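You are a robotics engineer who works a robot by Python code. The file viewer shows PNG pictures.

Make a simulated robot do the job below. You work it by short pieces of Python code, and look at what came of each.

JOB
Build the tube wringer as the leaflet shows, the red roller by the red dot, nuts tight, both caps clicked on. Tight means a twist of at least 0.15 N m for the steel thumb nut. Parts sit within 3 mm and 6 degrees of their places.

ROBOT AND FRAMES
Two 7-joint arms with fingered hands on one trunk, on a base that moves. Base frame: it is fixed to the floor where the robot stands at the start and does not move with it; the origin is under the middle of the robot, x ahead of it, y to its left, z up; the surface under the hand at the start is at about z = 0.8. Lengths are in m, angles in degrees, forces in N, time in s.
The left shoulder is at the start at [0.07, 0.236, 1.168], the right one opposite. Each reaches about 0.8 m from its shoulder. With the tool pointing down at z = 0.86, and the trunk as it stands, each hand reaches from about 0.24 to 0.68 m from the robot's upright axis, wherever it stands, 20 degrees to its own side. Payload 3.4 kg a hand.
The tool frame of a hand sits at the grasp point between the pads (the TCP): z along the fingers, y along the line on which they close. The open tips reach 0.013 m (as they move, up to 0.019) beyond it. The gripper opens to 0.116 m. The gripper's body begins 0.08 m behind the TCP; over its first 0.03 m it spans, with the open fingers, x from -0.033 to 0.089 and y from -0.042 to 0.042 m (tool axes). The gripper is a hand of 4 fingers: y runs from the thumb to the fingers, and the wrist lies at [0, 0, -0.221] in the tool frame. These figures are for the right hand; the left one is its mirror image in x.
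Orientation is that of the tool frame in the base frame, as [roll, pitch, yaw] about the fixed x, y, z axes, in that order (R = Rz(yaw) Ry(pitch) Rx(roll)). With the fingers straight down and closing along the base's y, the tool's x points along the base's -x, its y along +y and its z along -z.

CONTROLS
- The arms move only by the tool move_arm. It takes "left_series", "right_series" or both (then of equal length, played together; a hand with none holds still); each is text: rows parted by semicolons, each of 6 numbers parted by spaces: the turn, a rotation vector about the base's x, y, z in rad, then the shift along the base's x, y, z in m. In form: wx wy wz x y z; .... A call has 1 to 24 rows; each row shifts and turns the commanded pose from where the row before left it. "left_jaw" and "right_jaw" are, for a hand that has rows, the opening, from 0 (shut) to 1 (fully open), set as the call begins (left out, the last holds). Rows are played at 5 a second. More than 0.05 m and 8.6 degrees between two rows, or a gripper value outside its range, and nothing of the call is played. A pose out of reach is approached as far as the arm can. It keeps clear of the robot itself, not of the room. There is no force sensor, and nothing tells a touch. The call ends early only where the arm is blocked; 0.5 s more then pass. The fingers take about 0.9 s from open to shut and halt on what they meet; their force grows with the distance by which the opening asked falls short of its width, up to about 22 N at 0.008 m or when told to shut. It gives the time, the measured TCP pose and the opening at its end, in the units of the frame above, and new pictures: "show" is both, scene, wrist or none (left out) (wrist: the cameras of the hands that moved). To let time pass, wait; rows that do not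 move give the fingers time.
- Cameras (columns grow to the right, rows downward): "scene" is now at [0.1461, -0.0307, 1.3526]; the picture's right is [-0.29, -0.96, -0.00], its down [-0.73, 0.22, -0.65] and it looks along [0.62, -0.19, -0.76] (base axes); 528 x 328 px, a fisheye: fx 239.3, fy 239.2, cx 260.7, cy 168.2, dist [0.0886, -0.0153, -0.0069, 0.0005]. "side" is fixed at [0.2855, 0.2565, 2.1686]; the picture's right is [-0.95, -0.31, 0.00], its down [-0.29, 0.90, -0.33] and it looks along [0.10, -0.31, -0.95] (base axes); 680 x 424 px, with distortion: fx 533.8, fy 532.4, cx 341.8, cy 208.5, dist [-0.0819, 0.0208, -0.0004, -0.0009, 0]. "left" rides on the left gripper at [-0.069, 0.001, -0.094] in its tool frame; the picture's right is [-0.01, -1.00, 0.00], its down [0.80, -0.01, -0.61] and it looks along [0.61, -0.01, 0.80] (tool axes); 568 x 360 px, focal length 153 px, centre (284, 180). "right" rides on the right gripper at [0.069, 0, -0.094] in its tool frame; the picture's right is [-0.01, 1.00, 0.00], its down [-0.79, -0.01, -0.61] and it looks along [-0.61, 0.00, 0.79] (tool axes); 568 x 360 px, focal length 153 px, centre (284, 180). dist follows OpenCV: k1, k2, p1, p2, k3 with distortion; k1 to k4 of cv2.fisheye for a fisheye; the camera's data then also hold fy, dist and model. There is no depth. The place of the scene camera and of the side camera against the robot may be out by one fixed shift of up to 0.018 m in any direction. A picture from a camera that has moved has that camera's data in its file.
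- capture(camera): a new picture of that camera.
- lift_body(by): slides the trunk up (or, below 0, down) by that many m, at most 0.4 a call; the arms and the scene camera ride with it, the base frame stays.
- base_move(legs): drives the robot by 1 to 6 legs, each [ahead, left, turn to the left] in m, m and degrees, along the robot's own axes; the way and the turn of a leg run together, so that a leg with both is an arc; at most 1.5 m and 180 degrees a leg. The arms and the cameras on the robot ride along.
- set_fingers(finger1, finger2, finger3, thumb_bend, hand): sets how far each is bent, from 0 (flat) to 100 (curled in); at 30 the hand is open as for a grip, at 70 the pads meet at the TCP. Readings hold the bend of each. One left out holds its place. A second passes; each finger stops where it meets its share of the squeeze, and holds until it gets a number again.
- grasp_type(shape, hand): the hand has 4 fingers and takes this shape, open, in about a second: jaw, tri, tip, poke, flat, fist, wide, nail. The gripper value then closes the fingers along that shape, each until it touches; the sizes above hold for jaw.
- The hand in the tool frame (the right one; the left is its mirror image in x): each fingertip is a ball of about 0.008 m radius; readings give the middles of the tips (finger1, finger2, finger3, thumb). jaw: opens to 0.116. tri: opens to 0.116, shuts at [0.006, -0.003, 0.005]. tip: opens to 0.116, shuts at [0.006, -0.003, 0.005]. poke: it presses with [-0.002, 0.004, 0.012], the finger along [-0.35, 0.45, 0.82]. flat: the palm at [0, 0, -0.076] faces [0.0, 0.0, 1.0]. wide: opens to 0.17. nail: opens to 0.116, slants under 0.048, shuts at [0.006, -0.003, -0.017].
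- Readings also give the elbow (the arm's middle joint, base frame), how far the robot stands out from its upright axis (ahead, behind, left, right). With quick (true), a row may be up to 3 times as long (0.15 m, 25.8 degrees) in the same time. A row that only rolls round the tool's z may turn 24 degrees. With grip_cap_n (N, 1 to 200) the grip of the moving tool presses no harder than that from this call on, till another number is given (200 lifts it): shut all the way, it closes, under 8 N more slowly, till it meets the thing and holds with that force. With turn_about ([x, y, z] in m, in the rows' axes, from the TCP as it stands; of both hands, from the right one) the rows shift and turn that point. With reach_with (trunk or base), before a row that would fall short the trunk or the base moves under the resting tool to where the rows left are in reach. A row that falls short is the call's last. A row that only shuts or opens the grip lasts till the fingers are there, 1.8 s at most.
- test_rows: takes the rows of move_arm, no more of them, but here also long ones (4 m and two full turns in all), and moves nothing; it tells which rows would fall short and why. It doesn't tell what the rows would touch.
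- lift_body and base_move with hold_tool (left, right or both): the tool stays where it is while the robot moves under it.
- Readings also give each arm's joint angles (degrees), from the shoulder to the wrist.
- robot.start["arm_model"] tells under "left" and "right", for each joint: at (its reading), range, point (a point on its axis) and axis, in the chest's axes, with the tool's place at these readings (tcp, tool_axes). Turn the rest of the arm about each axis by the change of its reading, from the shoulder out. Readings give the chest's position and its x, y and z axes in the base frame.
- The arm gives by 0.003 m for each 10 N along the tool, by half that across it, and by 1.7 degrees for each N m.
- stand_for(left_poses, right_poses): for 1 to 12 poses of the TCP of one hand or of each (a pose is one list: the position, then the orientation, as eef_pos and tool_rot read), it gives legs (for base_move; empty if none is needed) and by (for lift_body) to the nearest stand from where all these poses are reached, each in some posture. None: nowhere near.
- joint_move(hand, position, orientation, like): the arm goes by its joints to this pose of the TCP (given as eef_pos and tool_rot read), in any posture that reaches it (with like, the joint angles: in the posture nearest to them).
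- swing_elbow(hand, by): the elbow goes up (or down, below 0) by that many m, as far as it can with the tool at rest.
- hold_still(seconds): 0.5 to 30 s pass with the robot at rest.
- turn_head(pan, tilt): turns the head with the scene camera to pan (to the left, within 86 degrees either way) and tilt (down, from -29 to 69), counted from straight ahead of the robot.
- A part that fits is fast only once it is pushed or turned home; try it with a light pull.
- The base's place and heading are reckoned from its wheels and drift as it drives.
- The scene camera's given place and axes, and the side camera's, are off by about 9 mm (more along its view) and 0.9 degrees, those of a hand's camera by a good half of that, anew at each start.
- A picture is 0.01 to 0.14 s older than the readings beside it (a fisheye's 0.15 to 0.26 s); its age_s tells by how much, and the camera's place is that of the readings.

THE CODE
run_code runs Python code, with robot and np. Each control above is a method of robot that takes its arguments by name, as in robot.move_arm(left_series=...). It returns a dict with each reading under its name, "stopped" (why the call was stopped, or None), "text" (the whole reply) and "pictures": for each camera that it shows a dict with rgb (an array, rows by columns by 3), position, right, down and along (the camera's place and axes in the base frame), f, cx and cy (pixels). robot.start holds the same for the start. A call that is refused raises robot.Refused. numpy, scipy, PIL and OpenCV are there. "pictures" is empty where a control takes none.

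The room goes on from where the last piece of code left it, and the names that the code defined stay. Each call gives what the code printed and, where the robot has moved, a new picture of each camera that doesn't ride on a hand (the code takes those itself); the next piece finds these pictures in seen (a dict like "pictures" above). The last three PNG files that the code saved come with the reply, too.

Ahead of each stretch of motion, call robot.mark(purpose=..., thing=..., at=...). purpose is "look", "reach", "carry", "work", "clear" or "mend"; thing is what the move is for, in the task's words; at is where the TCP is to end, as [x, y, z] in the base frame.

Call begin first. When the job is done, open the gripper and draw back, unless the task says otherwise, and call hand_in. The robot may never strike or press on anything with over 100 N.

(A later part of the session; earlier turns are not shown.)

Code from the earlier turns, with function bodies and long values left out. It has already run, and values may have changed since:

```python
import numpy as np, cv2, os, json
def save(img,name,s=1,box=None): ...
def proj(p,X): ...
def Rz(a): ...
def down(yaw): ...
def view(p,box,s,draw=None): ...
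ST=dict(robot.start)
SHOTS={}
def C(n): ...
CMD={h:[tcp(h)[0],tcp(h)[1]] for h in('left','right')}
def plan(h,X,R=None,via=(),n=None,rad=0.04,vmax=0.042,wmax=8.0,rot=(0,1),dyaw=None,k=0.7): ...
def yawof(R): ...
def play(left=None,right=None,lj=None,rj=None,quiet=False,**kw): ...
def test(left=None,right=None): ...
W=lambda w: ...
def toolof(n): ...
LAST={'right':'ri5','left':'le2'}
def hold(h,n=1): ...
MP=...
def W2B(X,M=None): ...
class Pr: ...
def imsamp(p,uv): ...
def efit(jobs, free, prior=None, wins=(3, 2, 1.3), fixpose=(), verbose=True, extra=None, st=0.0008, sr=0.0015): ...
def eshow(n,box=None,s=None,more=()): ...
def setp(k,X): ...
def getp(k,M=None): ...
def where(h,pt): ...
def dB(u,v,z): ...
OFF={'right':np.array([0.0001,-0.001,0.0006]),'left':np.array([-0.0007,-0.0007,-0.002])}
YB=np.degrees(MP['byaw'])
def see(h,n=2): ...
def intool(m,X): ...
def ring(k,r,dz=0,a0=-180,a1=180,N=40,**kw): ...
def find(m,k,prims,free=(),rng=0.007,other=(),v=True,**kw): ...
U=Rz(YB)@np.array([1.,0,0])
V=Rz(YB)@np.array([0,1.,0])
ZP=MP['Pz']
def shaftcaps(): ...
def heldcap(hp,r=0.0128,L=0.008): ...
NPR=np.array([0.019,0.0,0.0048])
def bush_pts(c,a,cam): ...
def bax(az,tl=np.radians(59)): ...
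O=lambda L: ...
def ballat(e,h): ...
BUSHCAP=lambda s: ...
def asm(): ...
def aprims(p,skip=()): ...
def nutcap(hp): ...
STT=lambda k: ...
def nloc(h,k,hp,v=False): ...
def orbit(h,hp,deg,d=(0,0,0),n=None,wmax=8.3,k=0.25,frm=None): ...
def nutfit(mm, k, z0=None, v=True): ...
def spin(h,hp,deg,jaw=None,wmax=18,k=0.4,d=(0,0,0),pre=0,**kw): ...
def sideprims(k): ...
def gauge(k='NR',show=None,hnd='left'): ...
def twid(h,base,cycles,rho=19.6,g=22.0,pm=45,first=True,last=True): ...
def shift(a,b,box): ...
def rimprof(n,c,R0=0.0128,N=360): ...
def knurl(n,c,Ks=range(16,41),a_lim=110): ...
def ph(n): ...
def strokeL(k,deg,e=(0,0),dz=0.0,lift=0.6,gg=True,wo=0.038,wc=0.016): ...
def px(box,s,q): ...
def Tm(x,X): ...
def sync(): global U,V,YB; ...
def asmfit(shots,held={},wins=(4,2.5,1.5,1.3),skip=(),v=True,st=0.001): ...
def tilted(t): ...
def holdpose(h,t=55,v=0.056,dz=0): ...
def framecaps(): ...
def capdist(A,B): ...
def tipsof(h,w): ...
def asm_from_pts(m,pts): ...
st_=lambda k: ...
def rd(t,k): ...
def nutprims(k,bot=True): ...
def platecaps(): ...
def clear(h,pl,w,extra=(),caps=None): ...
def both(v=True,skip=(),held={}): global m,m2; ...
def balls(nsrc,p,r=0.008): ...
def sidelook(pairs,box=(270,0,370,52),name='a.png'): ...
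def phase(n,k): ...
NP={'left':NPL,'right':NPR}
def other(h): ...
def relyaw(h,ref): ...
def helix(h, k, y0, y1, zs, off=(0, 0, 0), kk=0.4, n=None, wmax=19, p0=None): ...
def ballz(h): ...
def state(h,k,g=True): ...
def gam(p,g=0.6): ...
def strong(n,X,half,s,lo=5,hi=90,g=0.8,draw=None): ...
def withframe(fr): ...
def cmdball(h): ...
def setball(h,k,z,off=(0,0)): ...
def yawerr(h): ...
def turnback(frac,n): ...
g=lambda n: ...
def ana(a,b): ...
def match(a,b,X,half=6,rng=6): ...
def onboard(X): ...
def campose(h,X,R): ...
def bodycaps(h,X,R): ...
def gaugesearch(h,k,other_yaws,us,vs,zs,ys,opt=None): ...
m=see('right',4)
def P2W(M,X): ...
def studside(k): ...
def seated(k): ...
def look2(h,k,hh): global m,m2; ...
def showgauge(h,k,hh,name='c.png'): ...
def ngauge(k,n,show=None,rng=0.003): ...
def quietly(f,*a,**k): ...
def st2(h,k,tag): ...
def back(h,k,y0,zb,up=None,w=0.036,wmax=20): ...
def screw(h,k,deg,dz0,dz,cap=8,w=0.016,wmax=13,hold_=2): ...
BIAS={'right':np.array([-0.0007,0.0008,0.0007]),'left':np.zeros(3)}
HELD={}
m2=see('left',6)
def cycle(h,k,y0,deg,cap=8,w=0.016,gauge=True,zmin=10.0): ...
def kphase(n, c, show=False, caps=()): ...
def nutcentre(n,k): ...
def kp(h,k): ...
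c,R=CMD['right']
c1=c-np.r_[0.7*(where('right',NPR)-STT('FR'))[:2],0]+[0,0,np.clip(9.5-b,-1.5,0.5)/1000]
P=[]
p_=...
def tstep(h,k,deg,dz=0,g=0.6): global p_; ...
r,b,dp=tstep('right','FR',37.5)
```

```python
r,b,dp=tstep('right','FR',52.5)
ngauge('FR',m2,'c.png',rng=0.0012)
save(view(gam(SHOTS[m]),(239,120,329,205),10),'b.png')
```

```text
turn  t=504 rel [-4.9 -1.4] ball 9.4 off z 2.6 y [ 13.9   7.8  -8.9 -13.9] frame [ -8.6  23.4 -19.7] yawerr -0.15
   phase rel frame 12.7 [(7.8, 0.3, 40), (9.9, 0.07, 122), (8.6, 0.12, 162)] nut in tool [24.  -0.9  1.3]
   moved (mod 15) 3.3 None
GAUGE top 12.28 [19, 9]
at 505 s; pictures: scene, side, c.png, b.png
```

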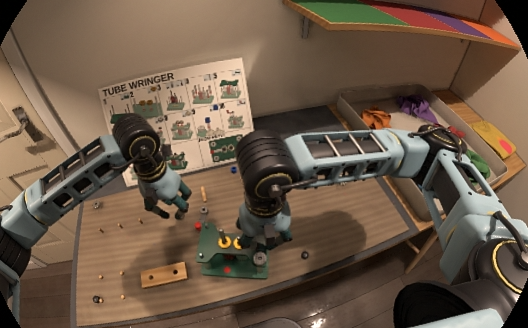

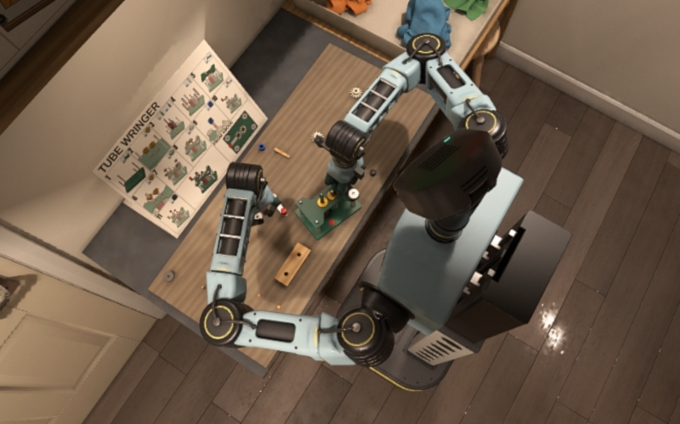

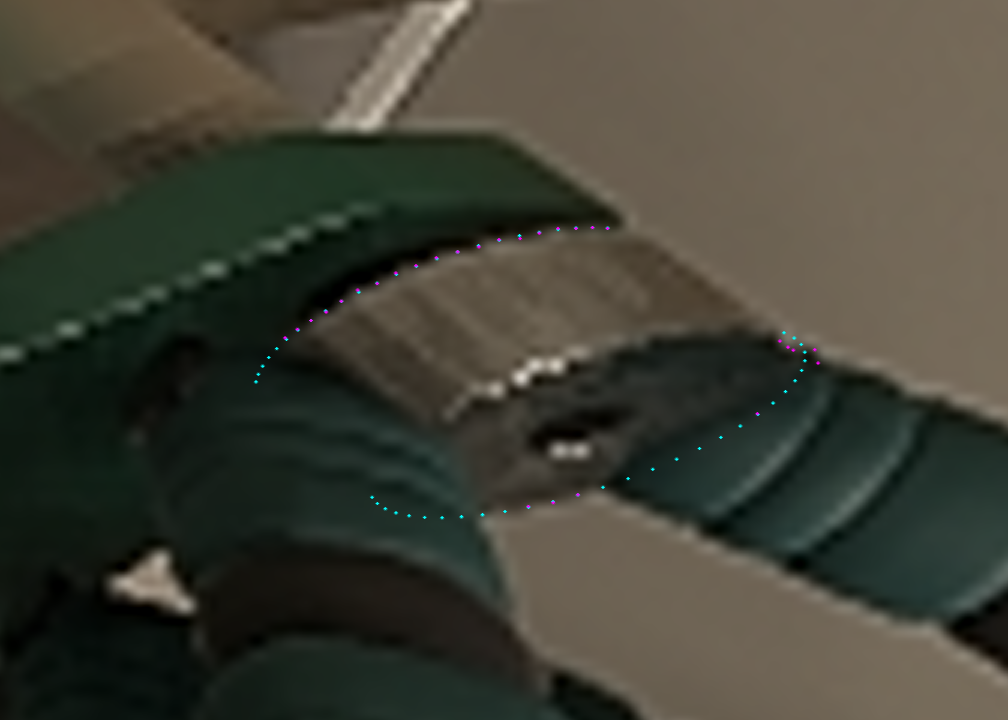

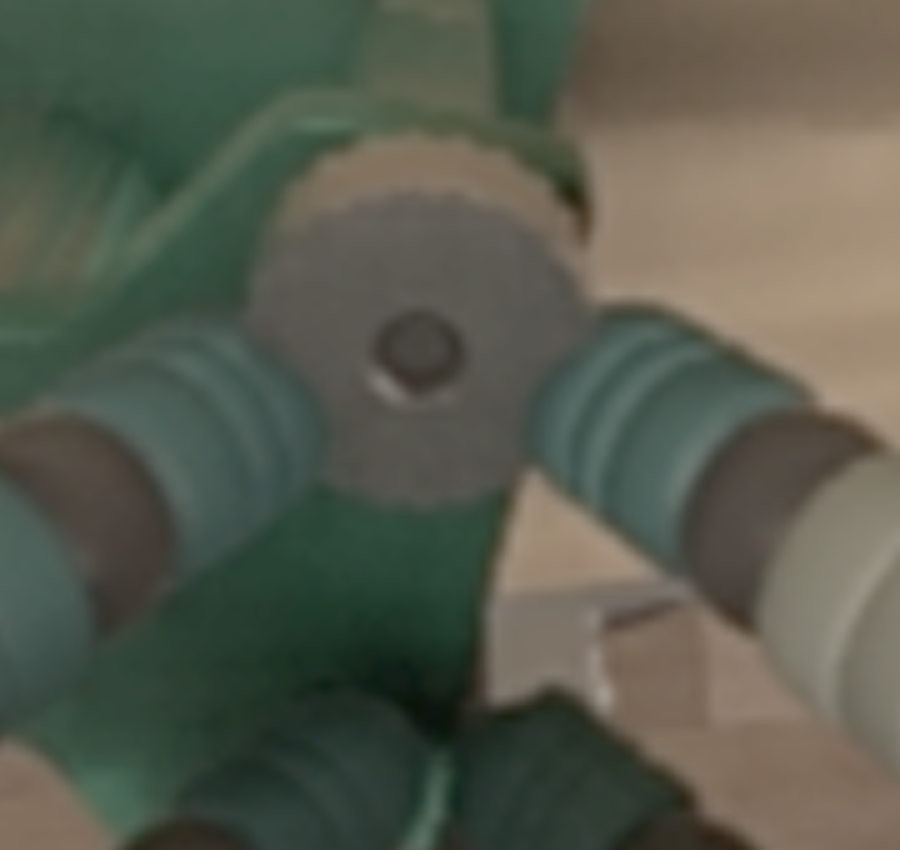

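```python
back('right','FR',358,8.0,up=11); e,b,fr,_=st2('right','FR',' open '); p_=kp('right','FR'); ngauge('FR',m2,'c.png',rng=0.0012); ntF=MP['nt']
for n in [k for k in SHOTS if k.startswith('ri') and SHOTS[k]['st']['time']>415 and abs((yawof(toolof(k)[1])-YB+180)%360-180)<6]:
    MP['nt']=0.0125; c=nutcentre(n,'NR'); print(n,'NR phase',kphase(n,c)[0])
MP['nt']=ntF
save(view(gam(C(m)),(200,0,370,200),6),'b.png')
```

```text
open  t=508 rel [0.8 1.8] ball 8.8 off z 1.1 y [ 26.5  25.8 -25.9 -25.8] frame [-10.4  22.4 -18.9] yawerr 0.27
   phase rel frame 14.6 [(11.5, 0.1, 160), (11.2, 0.18, 104), (11.3, 0.13, 264)] nut in tool [18.4 -1.6  1.6]
GAUGE top 12.54 [15, 11]
ri240_ NR phase (1.7, 0.22, 160)
ri242_ NR phase (2.0, 0.22, 154)
ri244_ NR phase (2.1, 0.2, 160)
ri246_ NR phase (2.0, 0.17, 160)
ri250_ NR phase (2.7, 0.29, 124)
ri254_ NR phase (2.0, 0.33, 134)
ri258_ NR phase (2.8, 0.28, 112)
ri262_ NR phase (2.2, 0.23, 160)
ri266_ NR phase (3.3, 0.25, 115)
ri270_ NR phase (3.6, 0.3, 125)
ri275_ NR phase (2.7, 0.3, 144)
ri279_ NR phase (5.0, 0.26, 112)
ri283_ NR phase (6.9, 0.36, 148)
ri293_ NR phase (0.8, 0.3, 142)
at 508 s; pictures: scene, side, c.png, b.png
```

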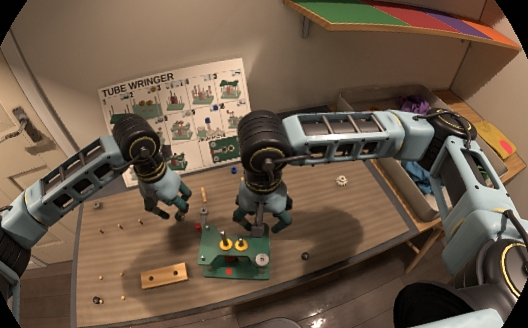

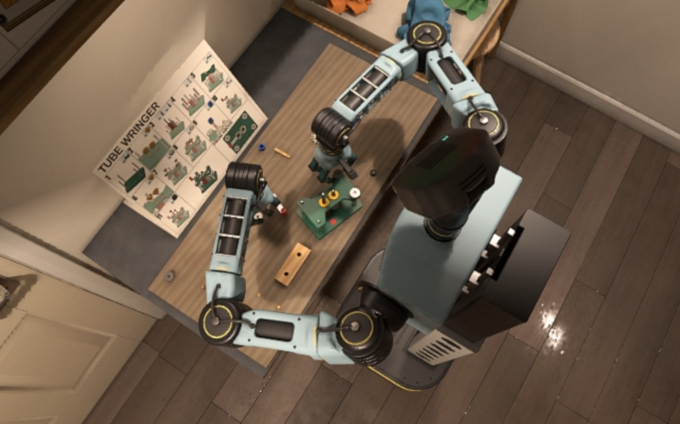

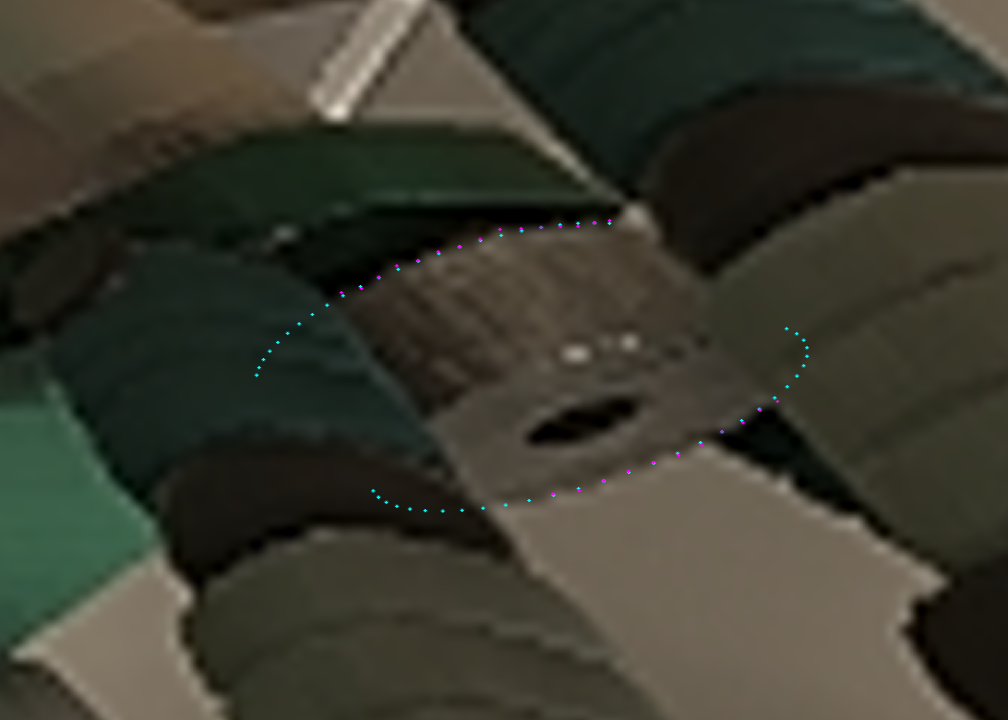

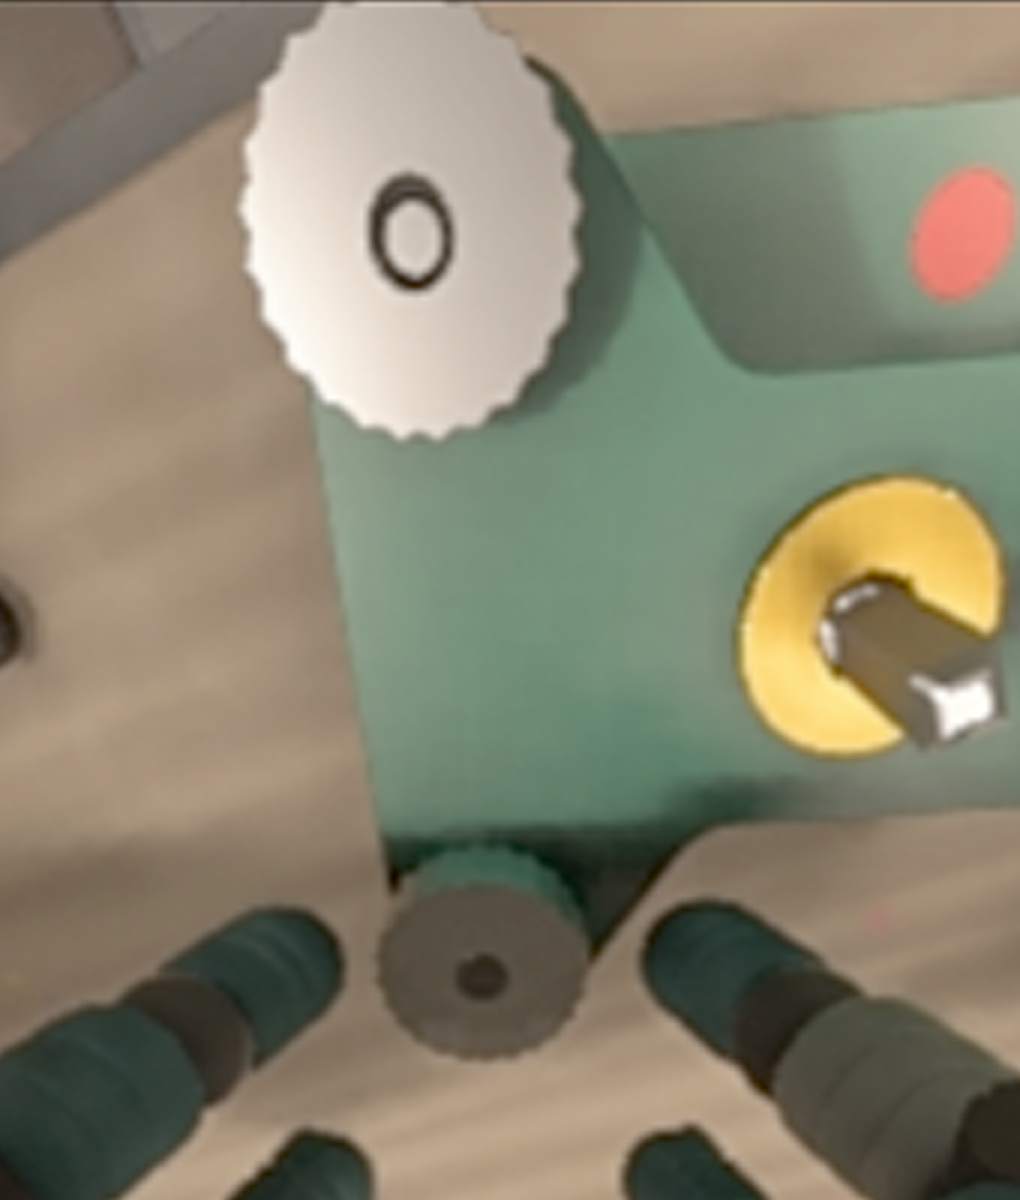

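```python
cur=(MP['bx'],MP['by'],MP['byaw']); T=[]
for n in ['ri240_','ri250_','ri262_','ri270_','ri275_','ri279_','ri283_','ri293_']:
    efit({n:(aprims(C(n),skip=('FR',)),nutcap(NPR),asm())},['bx','by','byaw'],prior=dict(byaw=0.05),wins=(6,4,2.5,1.3),fixpose=[n],verbose=False); quietly(sync)
    setp('H',np.r_[STT('NR')[:2],ZP+0.0125]); MP.update(Htx=0,Hty=0); quietly(find,n,'H',[ring('H','nr')],free=['Hz'],prior=dict(Hz=0.002),rng=0.003); c=getp('H')
    p=C(n); a=np.radians(np.arange(0,360,1.0)); rr=np.linspace(-0.0016,0.0016,41)
    X=c+np.stack([np.outer(np.cos(a),0.0126+rr),np.outer(np.sin(a),0.0126+rr),np.zeros((360,41))],-1); uv=proj(p,X.reshape(-1,3)).reshape(360,41,2); v=imsamp(p,uv).mean(2); ok=uv[:,:,1].min(1)>2
    f=np.clip(((v[:,5:36]-v[:,-5:].mean(1)[:,None])/(v[:,:5].mean(1)-v[:,-5:].mean(1)+1e-6)[:,None]).mean(1),0,1)*2.4
    from scipy.ndimage import gaussian_filter1d as gf
    f=f-gf(f,7,mode='wrap'); z=(f*ok*np.exp(1j*24*a)).sum()/ok.sum()*2
    print(n,'frame yaw %.2f'%YB,'phase rel %.1f'%((np.degrees(np.angle(z))/24-YB)%15),'amp %.2f'%abs(z),'top %.2f'%((c[2]-ZP)*1000),((W2B(c)-W2B(STT('NR')))*1000).round(1)[:2])
    g=np.linspace(-0.016,0.016,300); uu,vv=np.meshgrid(g,g); Xg=c+uu[...,None]*U*-1+vv[...,None]*V; q=proj(p,Xg.reshape(-1,3)).astype(np.float32); T.append(cv2.remap(p['rgb'],q[:,0].reshape(300,300),q[:,1].reshape(300,300),cv2.INTER_CUBIC))
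    withframe(cur)
save(np.vstack([np.hstack(T[:4]),np.hstack(T[4:])]),'a.png')
```

```text
ri240_ frame yaw -34.66 phase rel 6.8 amp 0.22 top 12.05 [-0.1  0.1]
ri250_ frame yaw -34.52 phase rel 6.9 amp 0.23 top 11.75 [-0.3  0.1]
ri262_ frame yaw -34.67 phase rel 7.0 amp 0.25 top 11.77 [-0.2  0.1]
ri270_ frame yaw -34.56 phase rel 8.0 amp 0.23 top 12.61 [-0.3 -0. ]
ri275_ frame yaw -34.59 phase rel 7.6 amp 0.24 top 12.04 [-0.4 -0. ]
ri279_ frame yaw -34.67 phase rel 11.2 amp 0.25 top 12.21 [-0.3 -0.4]
ri283_ frame yaw -34.82 phase rel 11.9 amp 0.24 top 12.39 [ 0.1 -0.5]
ri293_ frame yaw -33.25 phase rel 3.9 amp 0.24 top 12.86 [ 0.8 -0.3]
at 508 s; pictures: a.png
```

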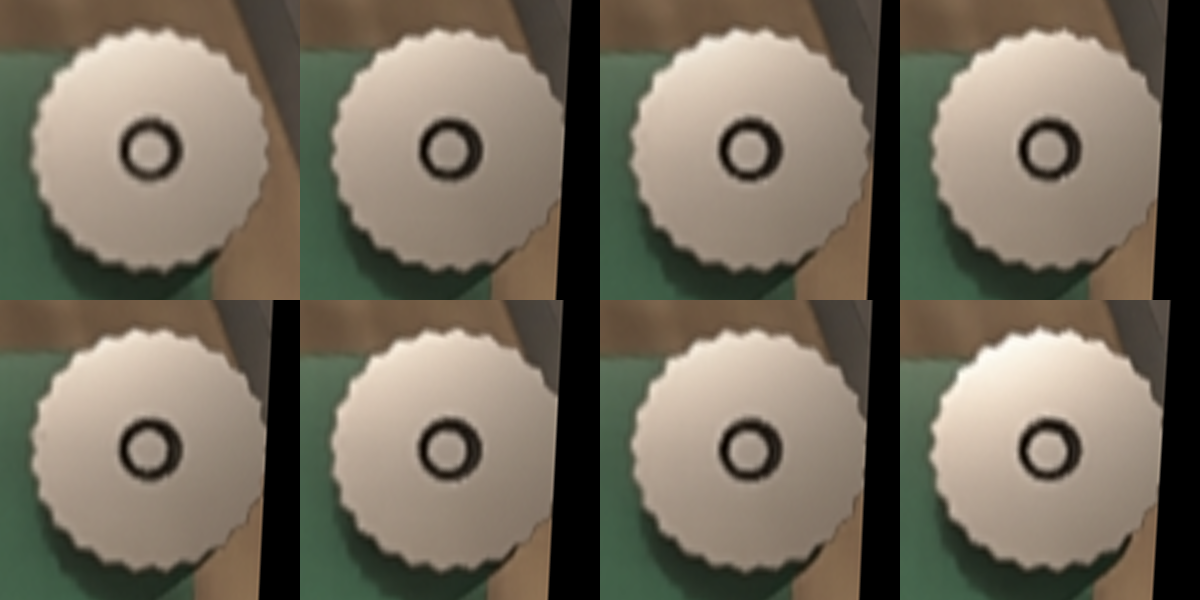

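```python
c,R=CMD['right']; c1=c-np.r_[0.8*(where('right',NPR)-STT('FR'))[:2],0]+[0,0,0.0004]
quietly(play,right=plan('right',c1,n=1)*2,rj=W(0.012),grip_cap_n=13,quiet=True)
e,b,fr,y=st2('right','FR',' shut '); p1=kp('right','FR'); print('   moved %.1f'%((p_-p1+7.5)%15-7.5)); p_=p1; P=[m]
for i in range(2):
    r,b,dp=tstep('right','FR',22.5); P.append(m)
    if r['stopped'] or b>13.5: break
ngauge('FR',m2,'c.png',rng=0.0012)
save(np.hstack([view(gam(SHOTS[k]),(239,120,329,205),5) for k in P]),'b.png')
```

```text
shut  t=509 rel [ 0.5 -0.2] ball 10.6 off z 1.2 y [ 15.6   6.8  -6.6 -14.8] frame [-10.7  21.6 -18.7] yawerr 0.06
   phase rel frame 14.7 [(11.0, 0.12, 113), (12.1, 0.16, 99), (11.6, 0.14, 212)] nut in tool [18.5  0.2  1.8]
   moved -0.2
 turn  t=511 rel [-0.7  1.1] ball 10.4 off z 1.6 y [ 15.6   6.3  -6.7 -16.1] frame [-11.   22.2 -18.9] yawerr 0.13
   phase rel frame 7.2 [(3.8, 0.13, 107), (4.4, 0.1, 37), (3.9, 0.12, 145)] nut in tool [16.8 -0.2  2.3]
   moved (mod 15) 7.6 None
 turn  t=512 rel [ 0.8 -0.5] ball 8.5 off z 0.7 y [ 14.8   9.   -9.1 -15. ] frame [-11.3  21.4 -18.7] yawerr 0.09
   phase rel frame 10.4 [(7.5, 0.11, 60), (6.9, 0.08, 40), (7.3, 0.1, 101)] nut in tool [19.6  0.   1.4]
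   moved (mod 15) 11.8 None
GAUGE top 12.47 [11, 10]
at 512 s; pictures: scene, side, c.png, b.png
```

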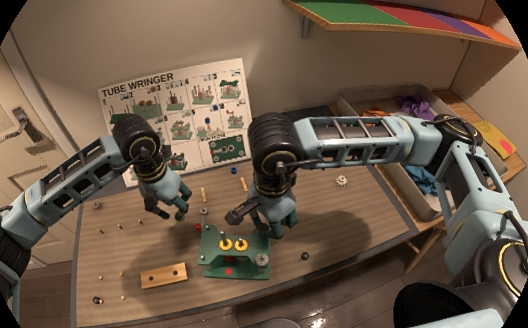

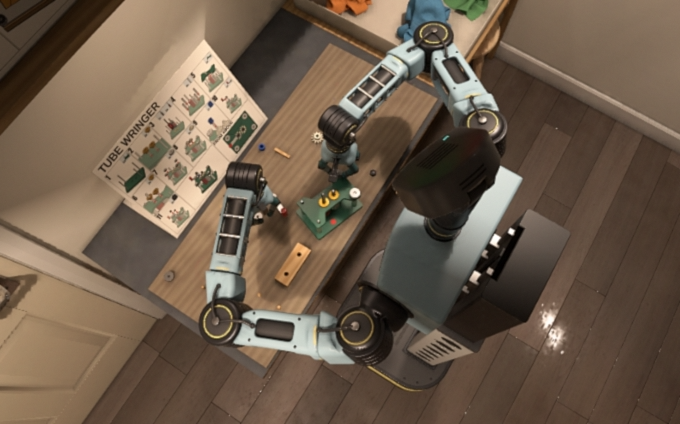

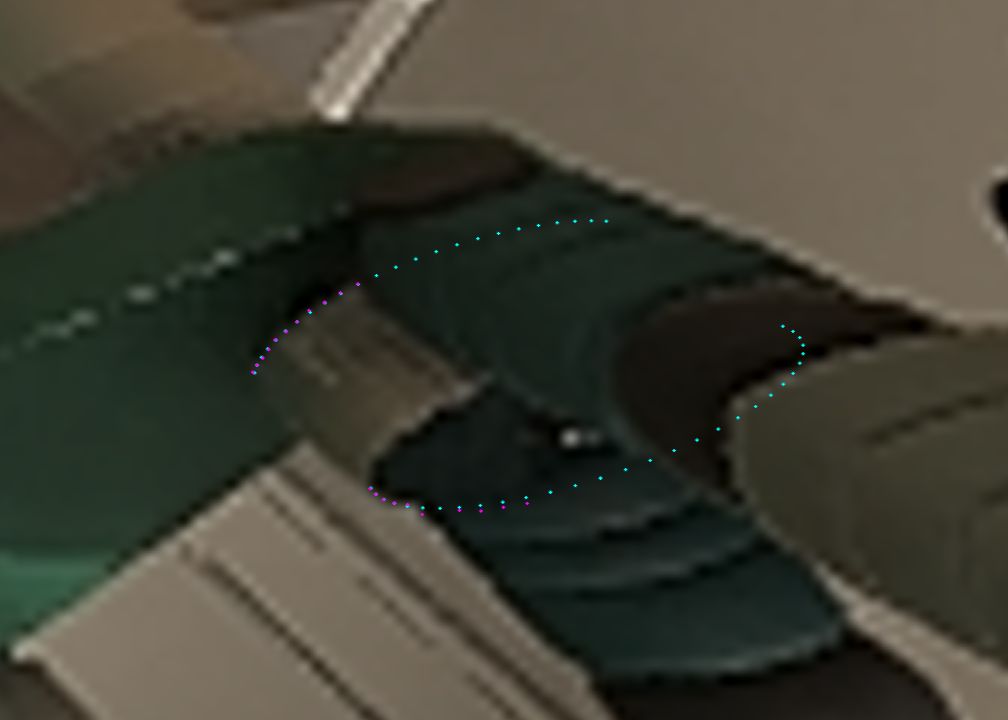

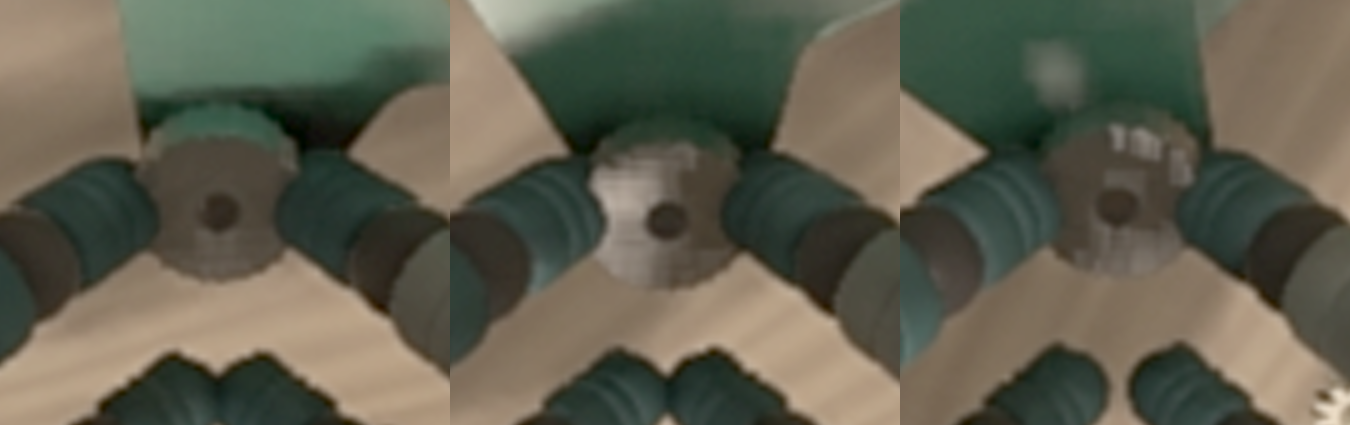

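```python
P=[]
for i in range(3):
    r,b,dp=tstep('right','FR',37.5,g=0.4); P.append(m); ngauge('FR',m2,'c.png',rng=0.0012)
    if r['stopped'] or b>13.5 or abs(dp)<1.5: break
save(np.hstack([view(gam(SHOTS[k]),(239,120,329,205),5) for k in P]),'b.png')
```

```text
turn  t=514 rel [-0.   3.5] ball 8.9 off z 1.1 y [ 16.3   9.8 -10.4 -15. ] frame [-11.1  20.8 -19.3] yawerr 0.09
   phase rel frame 6.6 [(2.5, 0.13, 135), (4.5, 0.13, 41), (2.9, 0.12, 177)] nut in tool [16.1  0.2  1.9]
   moved (mod 15) 3.8 None
GAUGE top 12.04 [16, 13]
 turn  t=516 rel [-0.3  1.9] ball 7.8 off z -0.1 y [ 16.3  10.9 -11.5 -15. ] frame [ -9.   19.6 -19.6] yawerr -0.12
   phase rel frame 6.1 [(1.5, 0.09, 116), (2.5, 0.19, 81), (2.1, 0.13, 198)] nut in tool [15.6  0.8  1.1]
   moved (mod 15) 0.5 None
GAUGE top 12.05 [19, 12]
at 516 s; pictures: scene, side, c.png, b.png
```

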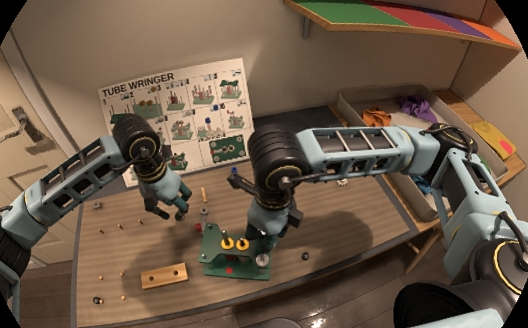

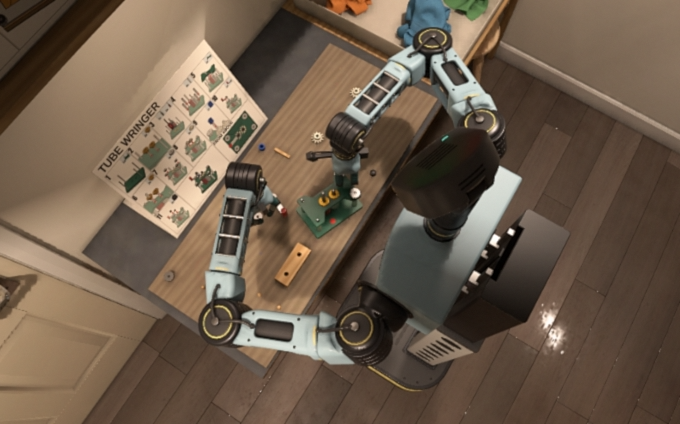

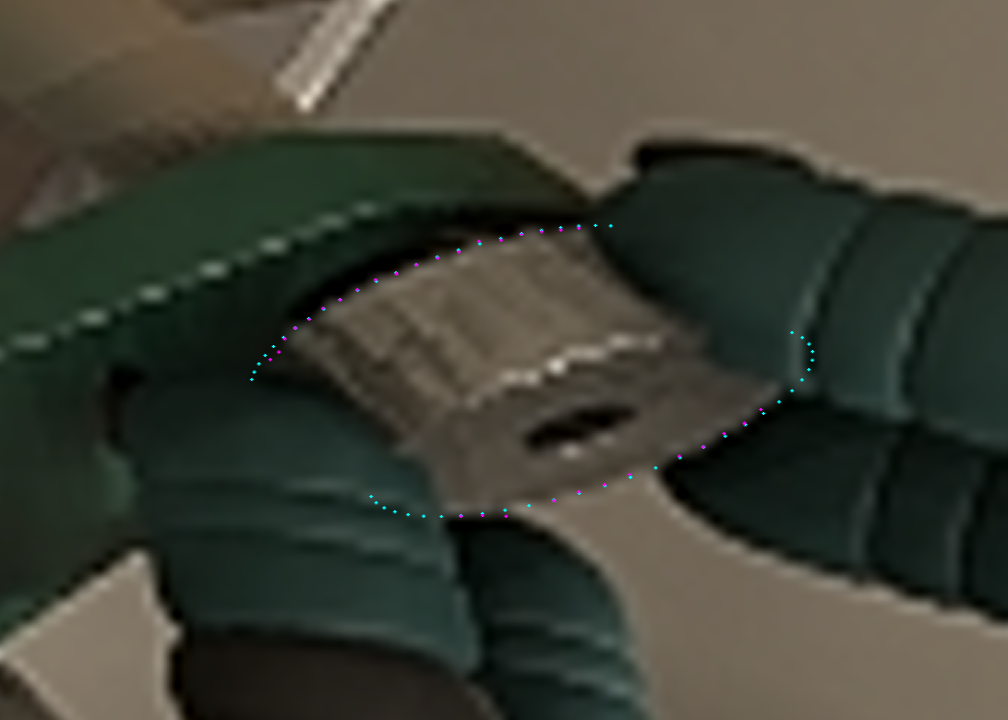

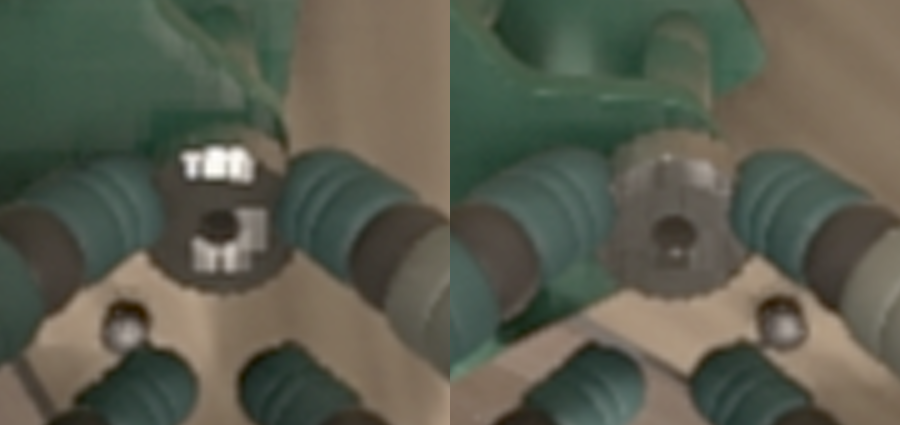

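```python
P=[]
for i in range(2):
    r,b,dp=tstep('right','FR',8.0,g=0.3); P.append(m); ngauge('FR',m2,'c.png',rng=0.0012); print(ST['right_fingertips'])
    if r['stopped'] or b>13.5: break
save(np.hstack([view(gam(SHOTS[k]),(239,120,329,205),7) for k in P]),'b.png')
```

```text
turn  t=517 rel [3.5 5.1] ball 9.8 off z 1.7 y [ 15.1  10.9 -12.  -14.1] frame [-10.4  18.1 -23.1] yawerr 0.29
   phase rel frame 8.8 [(1.5, 0.08, 116), (1.1, 0.14, 67), (1.3, 0.1, 184)] nut in tool [12.7  0.2  2.8]
   moved (mod 15) 12.3 None
GAUGE top 12.12 [17, 12]
[[0.0194, 0.0151, 0.0049], [-0.019, 0.0109, 0.0044], [-0.019, -0.012, 0.0045], [0.0198, -0.0141, 0.0053]]
 turn  t=519 rel [3.6 2.4] ball 9.0 off z 1.4 y [ 15.1  11.9 -12.9 -14.1] frame [ -9.5  17.6 -25.1] yawerr 0.08
   phase rel frame 8.9 [(14.3, 0.14, 107), (14.5, 0.17, 67), (14.4, 0.15, 175)] nut in tool [12.4  0.8  2.5]
   moved (mod 15) -0.1 None
GAUGE top 11.97 [17, 11]
[[0.0189, 0.0151, 0.006], [-0.0191, 0.0119, 0.0039], [-0.0189, -0.0129, 0.0054], [0.0198, -0.0141, 0.0053]]
at 520 s; pictures: scene, side, c.png, b.png
```

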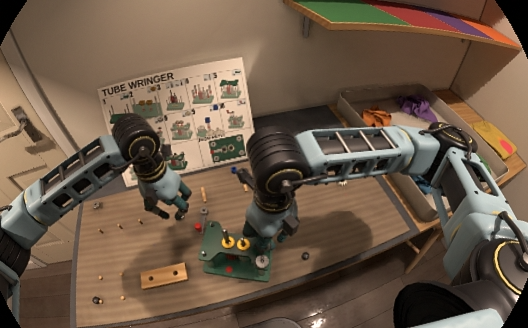

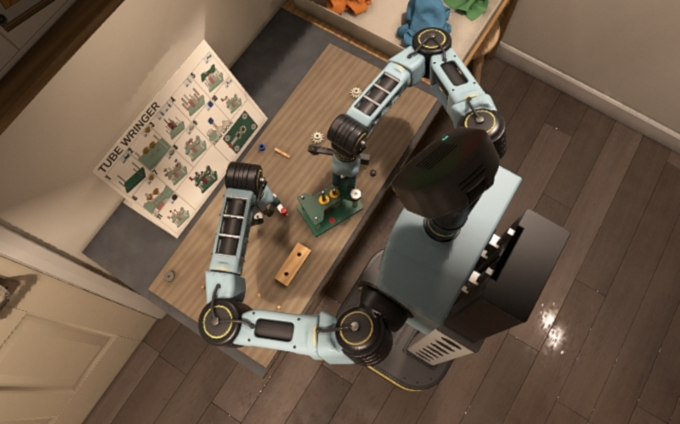

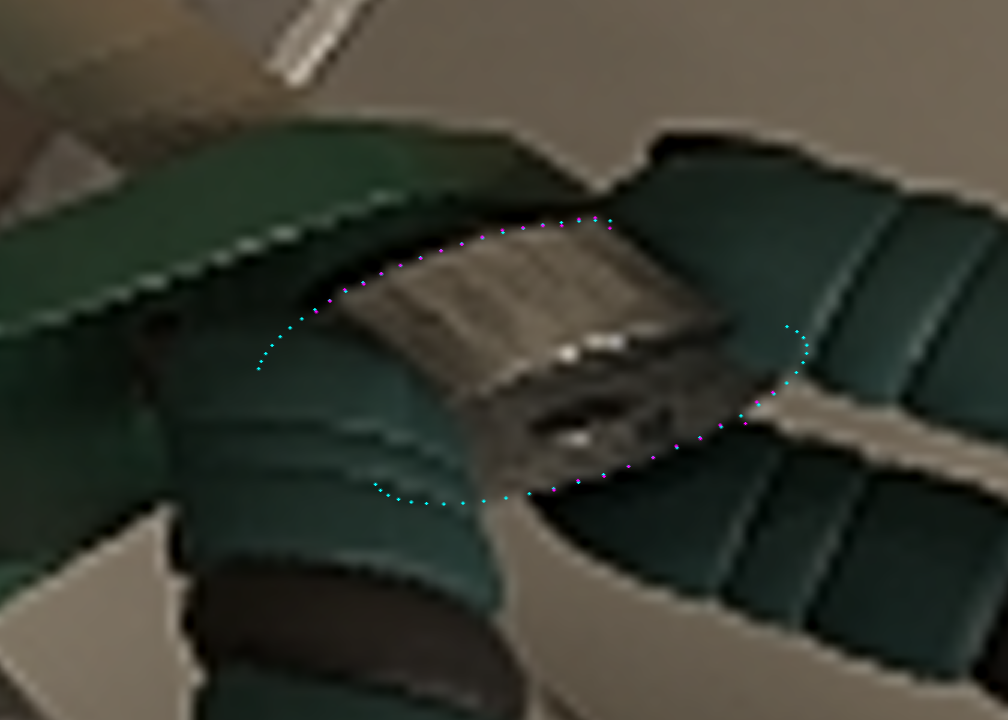

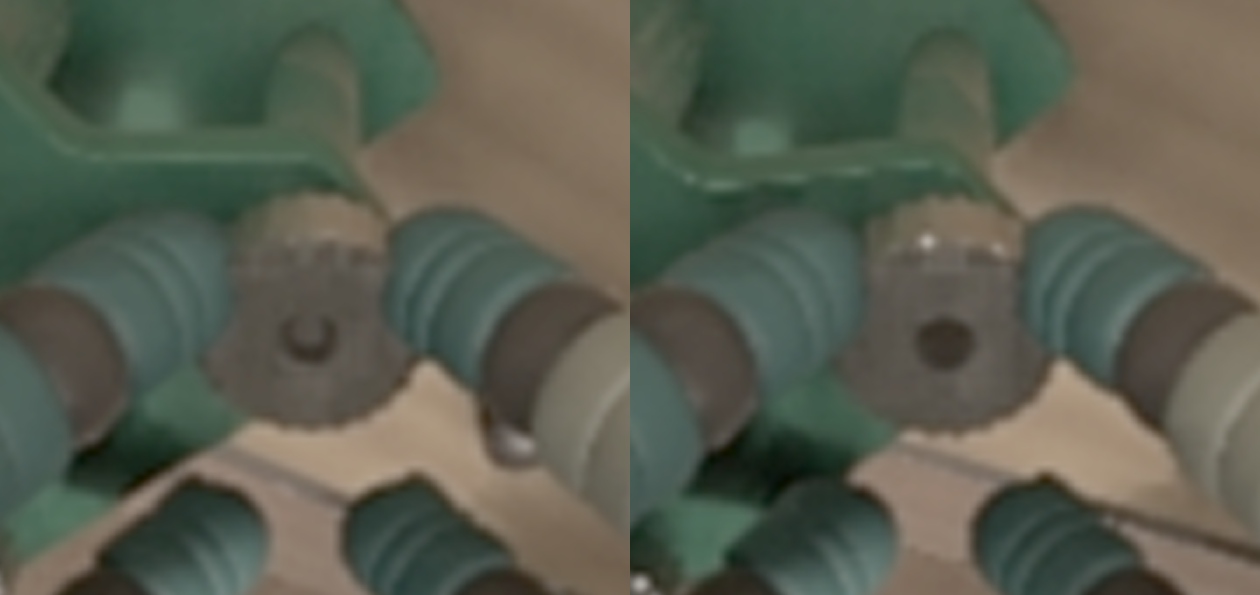

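```python
quietly(play,right=hold('right',2),rj=W(0.036),quiet=True)
robot.mark(purpose='mend',thing='near-right thumb nut: draw the frame back and retighten',at=(STT('NR')+[0,0,0.005]).tolist())
Rr=down(YB+285); Xr=np.r_[STT('NR')[:2]-BIAS['right'][:2],ZP+0.021]-Rr@NPR; cr=CMD['right'][0]
NUTS=['NR','FR']
def nutcaps(ks): return [(np.r_[STT(k)[:2]+0.008*np.array([np.cos(a),np.sin(a)]),ZP+0.004],np.r_[STT(k)[:2]+0.008*np.array([np.cos(a),np.sin(a)]),ZP+0.008],0.005,0.005) for k in ks for a in np.arange(0,6.28,0.524)]
pr=plan('right',Xr,Rr,via=[cr+[0,0,0.024],Xr+[0,0,0.012]],n=12,rad=0.012,rot=(0.2,0.85),k=0.6); test(right=pr); print(clear('right',pr,0.036,caps=shaftcaps()+nutcaps(NUTS)))
```

```text
every row is in reach
right fingertips at the last pose, as now bent (base frame): [[0.429, -0.208, 0.919], [0.413, -0.243, 0.92], [0.366, -0.221, 0.919], [0.381, -0.187, 0.919]]
[3, 5, 9, 11, 12, 12, 12, 12, 13, 14, 11, 9]
at 521 s; pictures: scene, side
```

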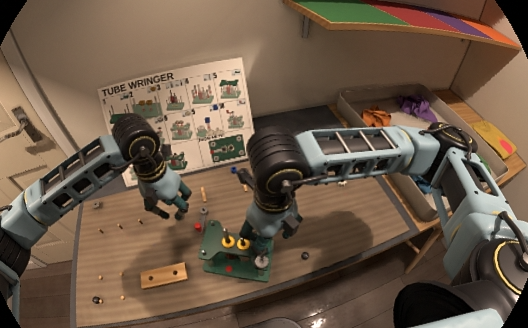

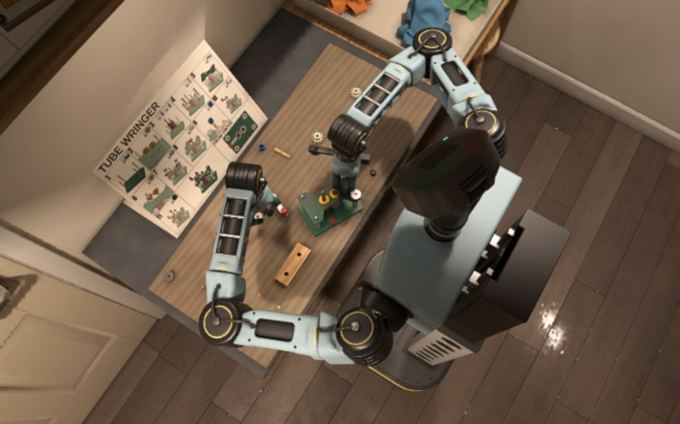

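```python
quietly(play,right=pr,quiet=True)
def look2(h,k,hh):
    global m,m2
    m2=see('left',4); m=see('right',4); held={h:nutcap(hh)} if hh is not None else {}
    if other(h) in HELD: held[other(h)]=nutcap(HELD[other(h)])
    asmfit([m,m2],held=held,skip=(k,),v=False,wins=(7,5,3,2,1.3))
    for g,n in(('left',m2),('right',m)): OFF[g]=toolof(n)[0]-CMD[g][0]
    print('off',(OFF[h]*1000).round(1))
MP['nt']=0.0123; e,b,fr,_=st2('right','NR',' over '); p_=kp('right','NR'); save(eshow(m),'a.png'); save(eshow(m2),'c.png')
if np.abs(e[:2]).max()<4:
    quietly(play,right=plan('right',CMD['right'][0]+dB(-0.8*e[0],-0.8*e[1],9.0-b),n=4,k=0.5),quiet=True)
    e,b,fr,_=st2('right','NR',' down '); p_=kp('right','NR')
save(view(gam(C(m)),(200,0,400,220),5),'b.png')
```

```text
Traceback (most recent call last):
  File "code227", line 1, in <module>
    quietly(play,right=pr,quiet=True)
    ~~~~~~~^^^^^^^^^^^^^^^^^^^^^^^^^^
  File "code211", line 3, in quietly
    with contextlib.redirect_stdout(io.StringIO()): return f(*a,**k)
                                                           ~^^^^^^^^
  File "code9", line 52, in play
    r=upd(robot.move_arm(**a)); LOG.append((a,r['text']))
          ~~~~~~~~~~~~~~^^^^^
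Refused: row 6 steps farther than a row can; nothing moved
at 521 s; pictures: scene, side
```

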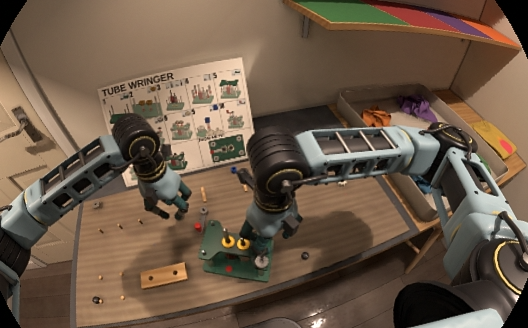

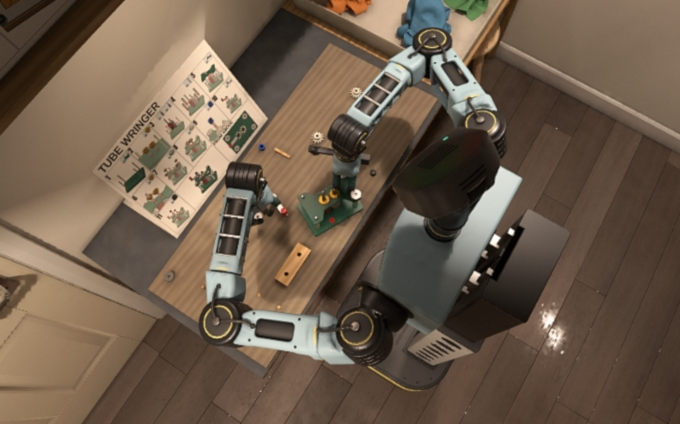

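```python
import time
def look2(h,k,hh):
    global m,m2
    m2=see('left',4); m=see('right',4); held={h:nutcap(hh)} if hh is not None else {}
    if other(h) in HELD: held[other(h)]=nutcap(HELD[other(h)])
    asmfit([m,m2],held=held,skip=(k,),v=False,wins=(7,5,3,2,1.3))
    for g,n in(('left',m2),('right',m)): OFF[g]=toolof(n)[0]-CMD[g][0]
    print('off',(OFF[h]*1000).round(1))
pl_=robot.capture(camera='left')['pictures']['left']; pr_=robot.capture(camera='right')['pictures']['right']
save(np.vstack([pl_['rgb'],pr_['rgb']]),'a.png',2)
save(robot.capture(camera='scene')['pictures']['scene']['rgb'],'b.png',2)
save(robot.capture(camera='side')['pictures']['side']['rgb'],'c.png',2)
```

```text
at 521 s; pictures: a.png, b.png, c.png
```

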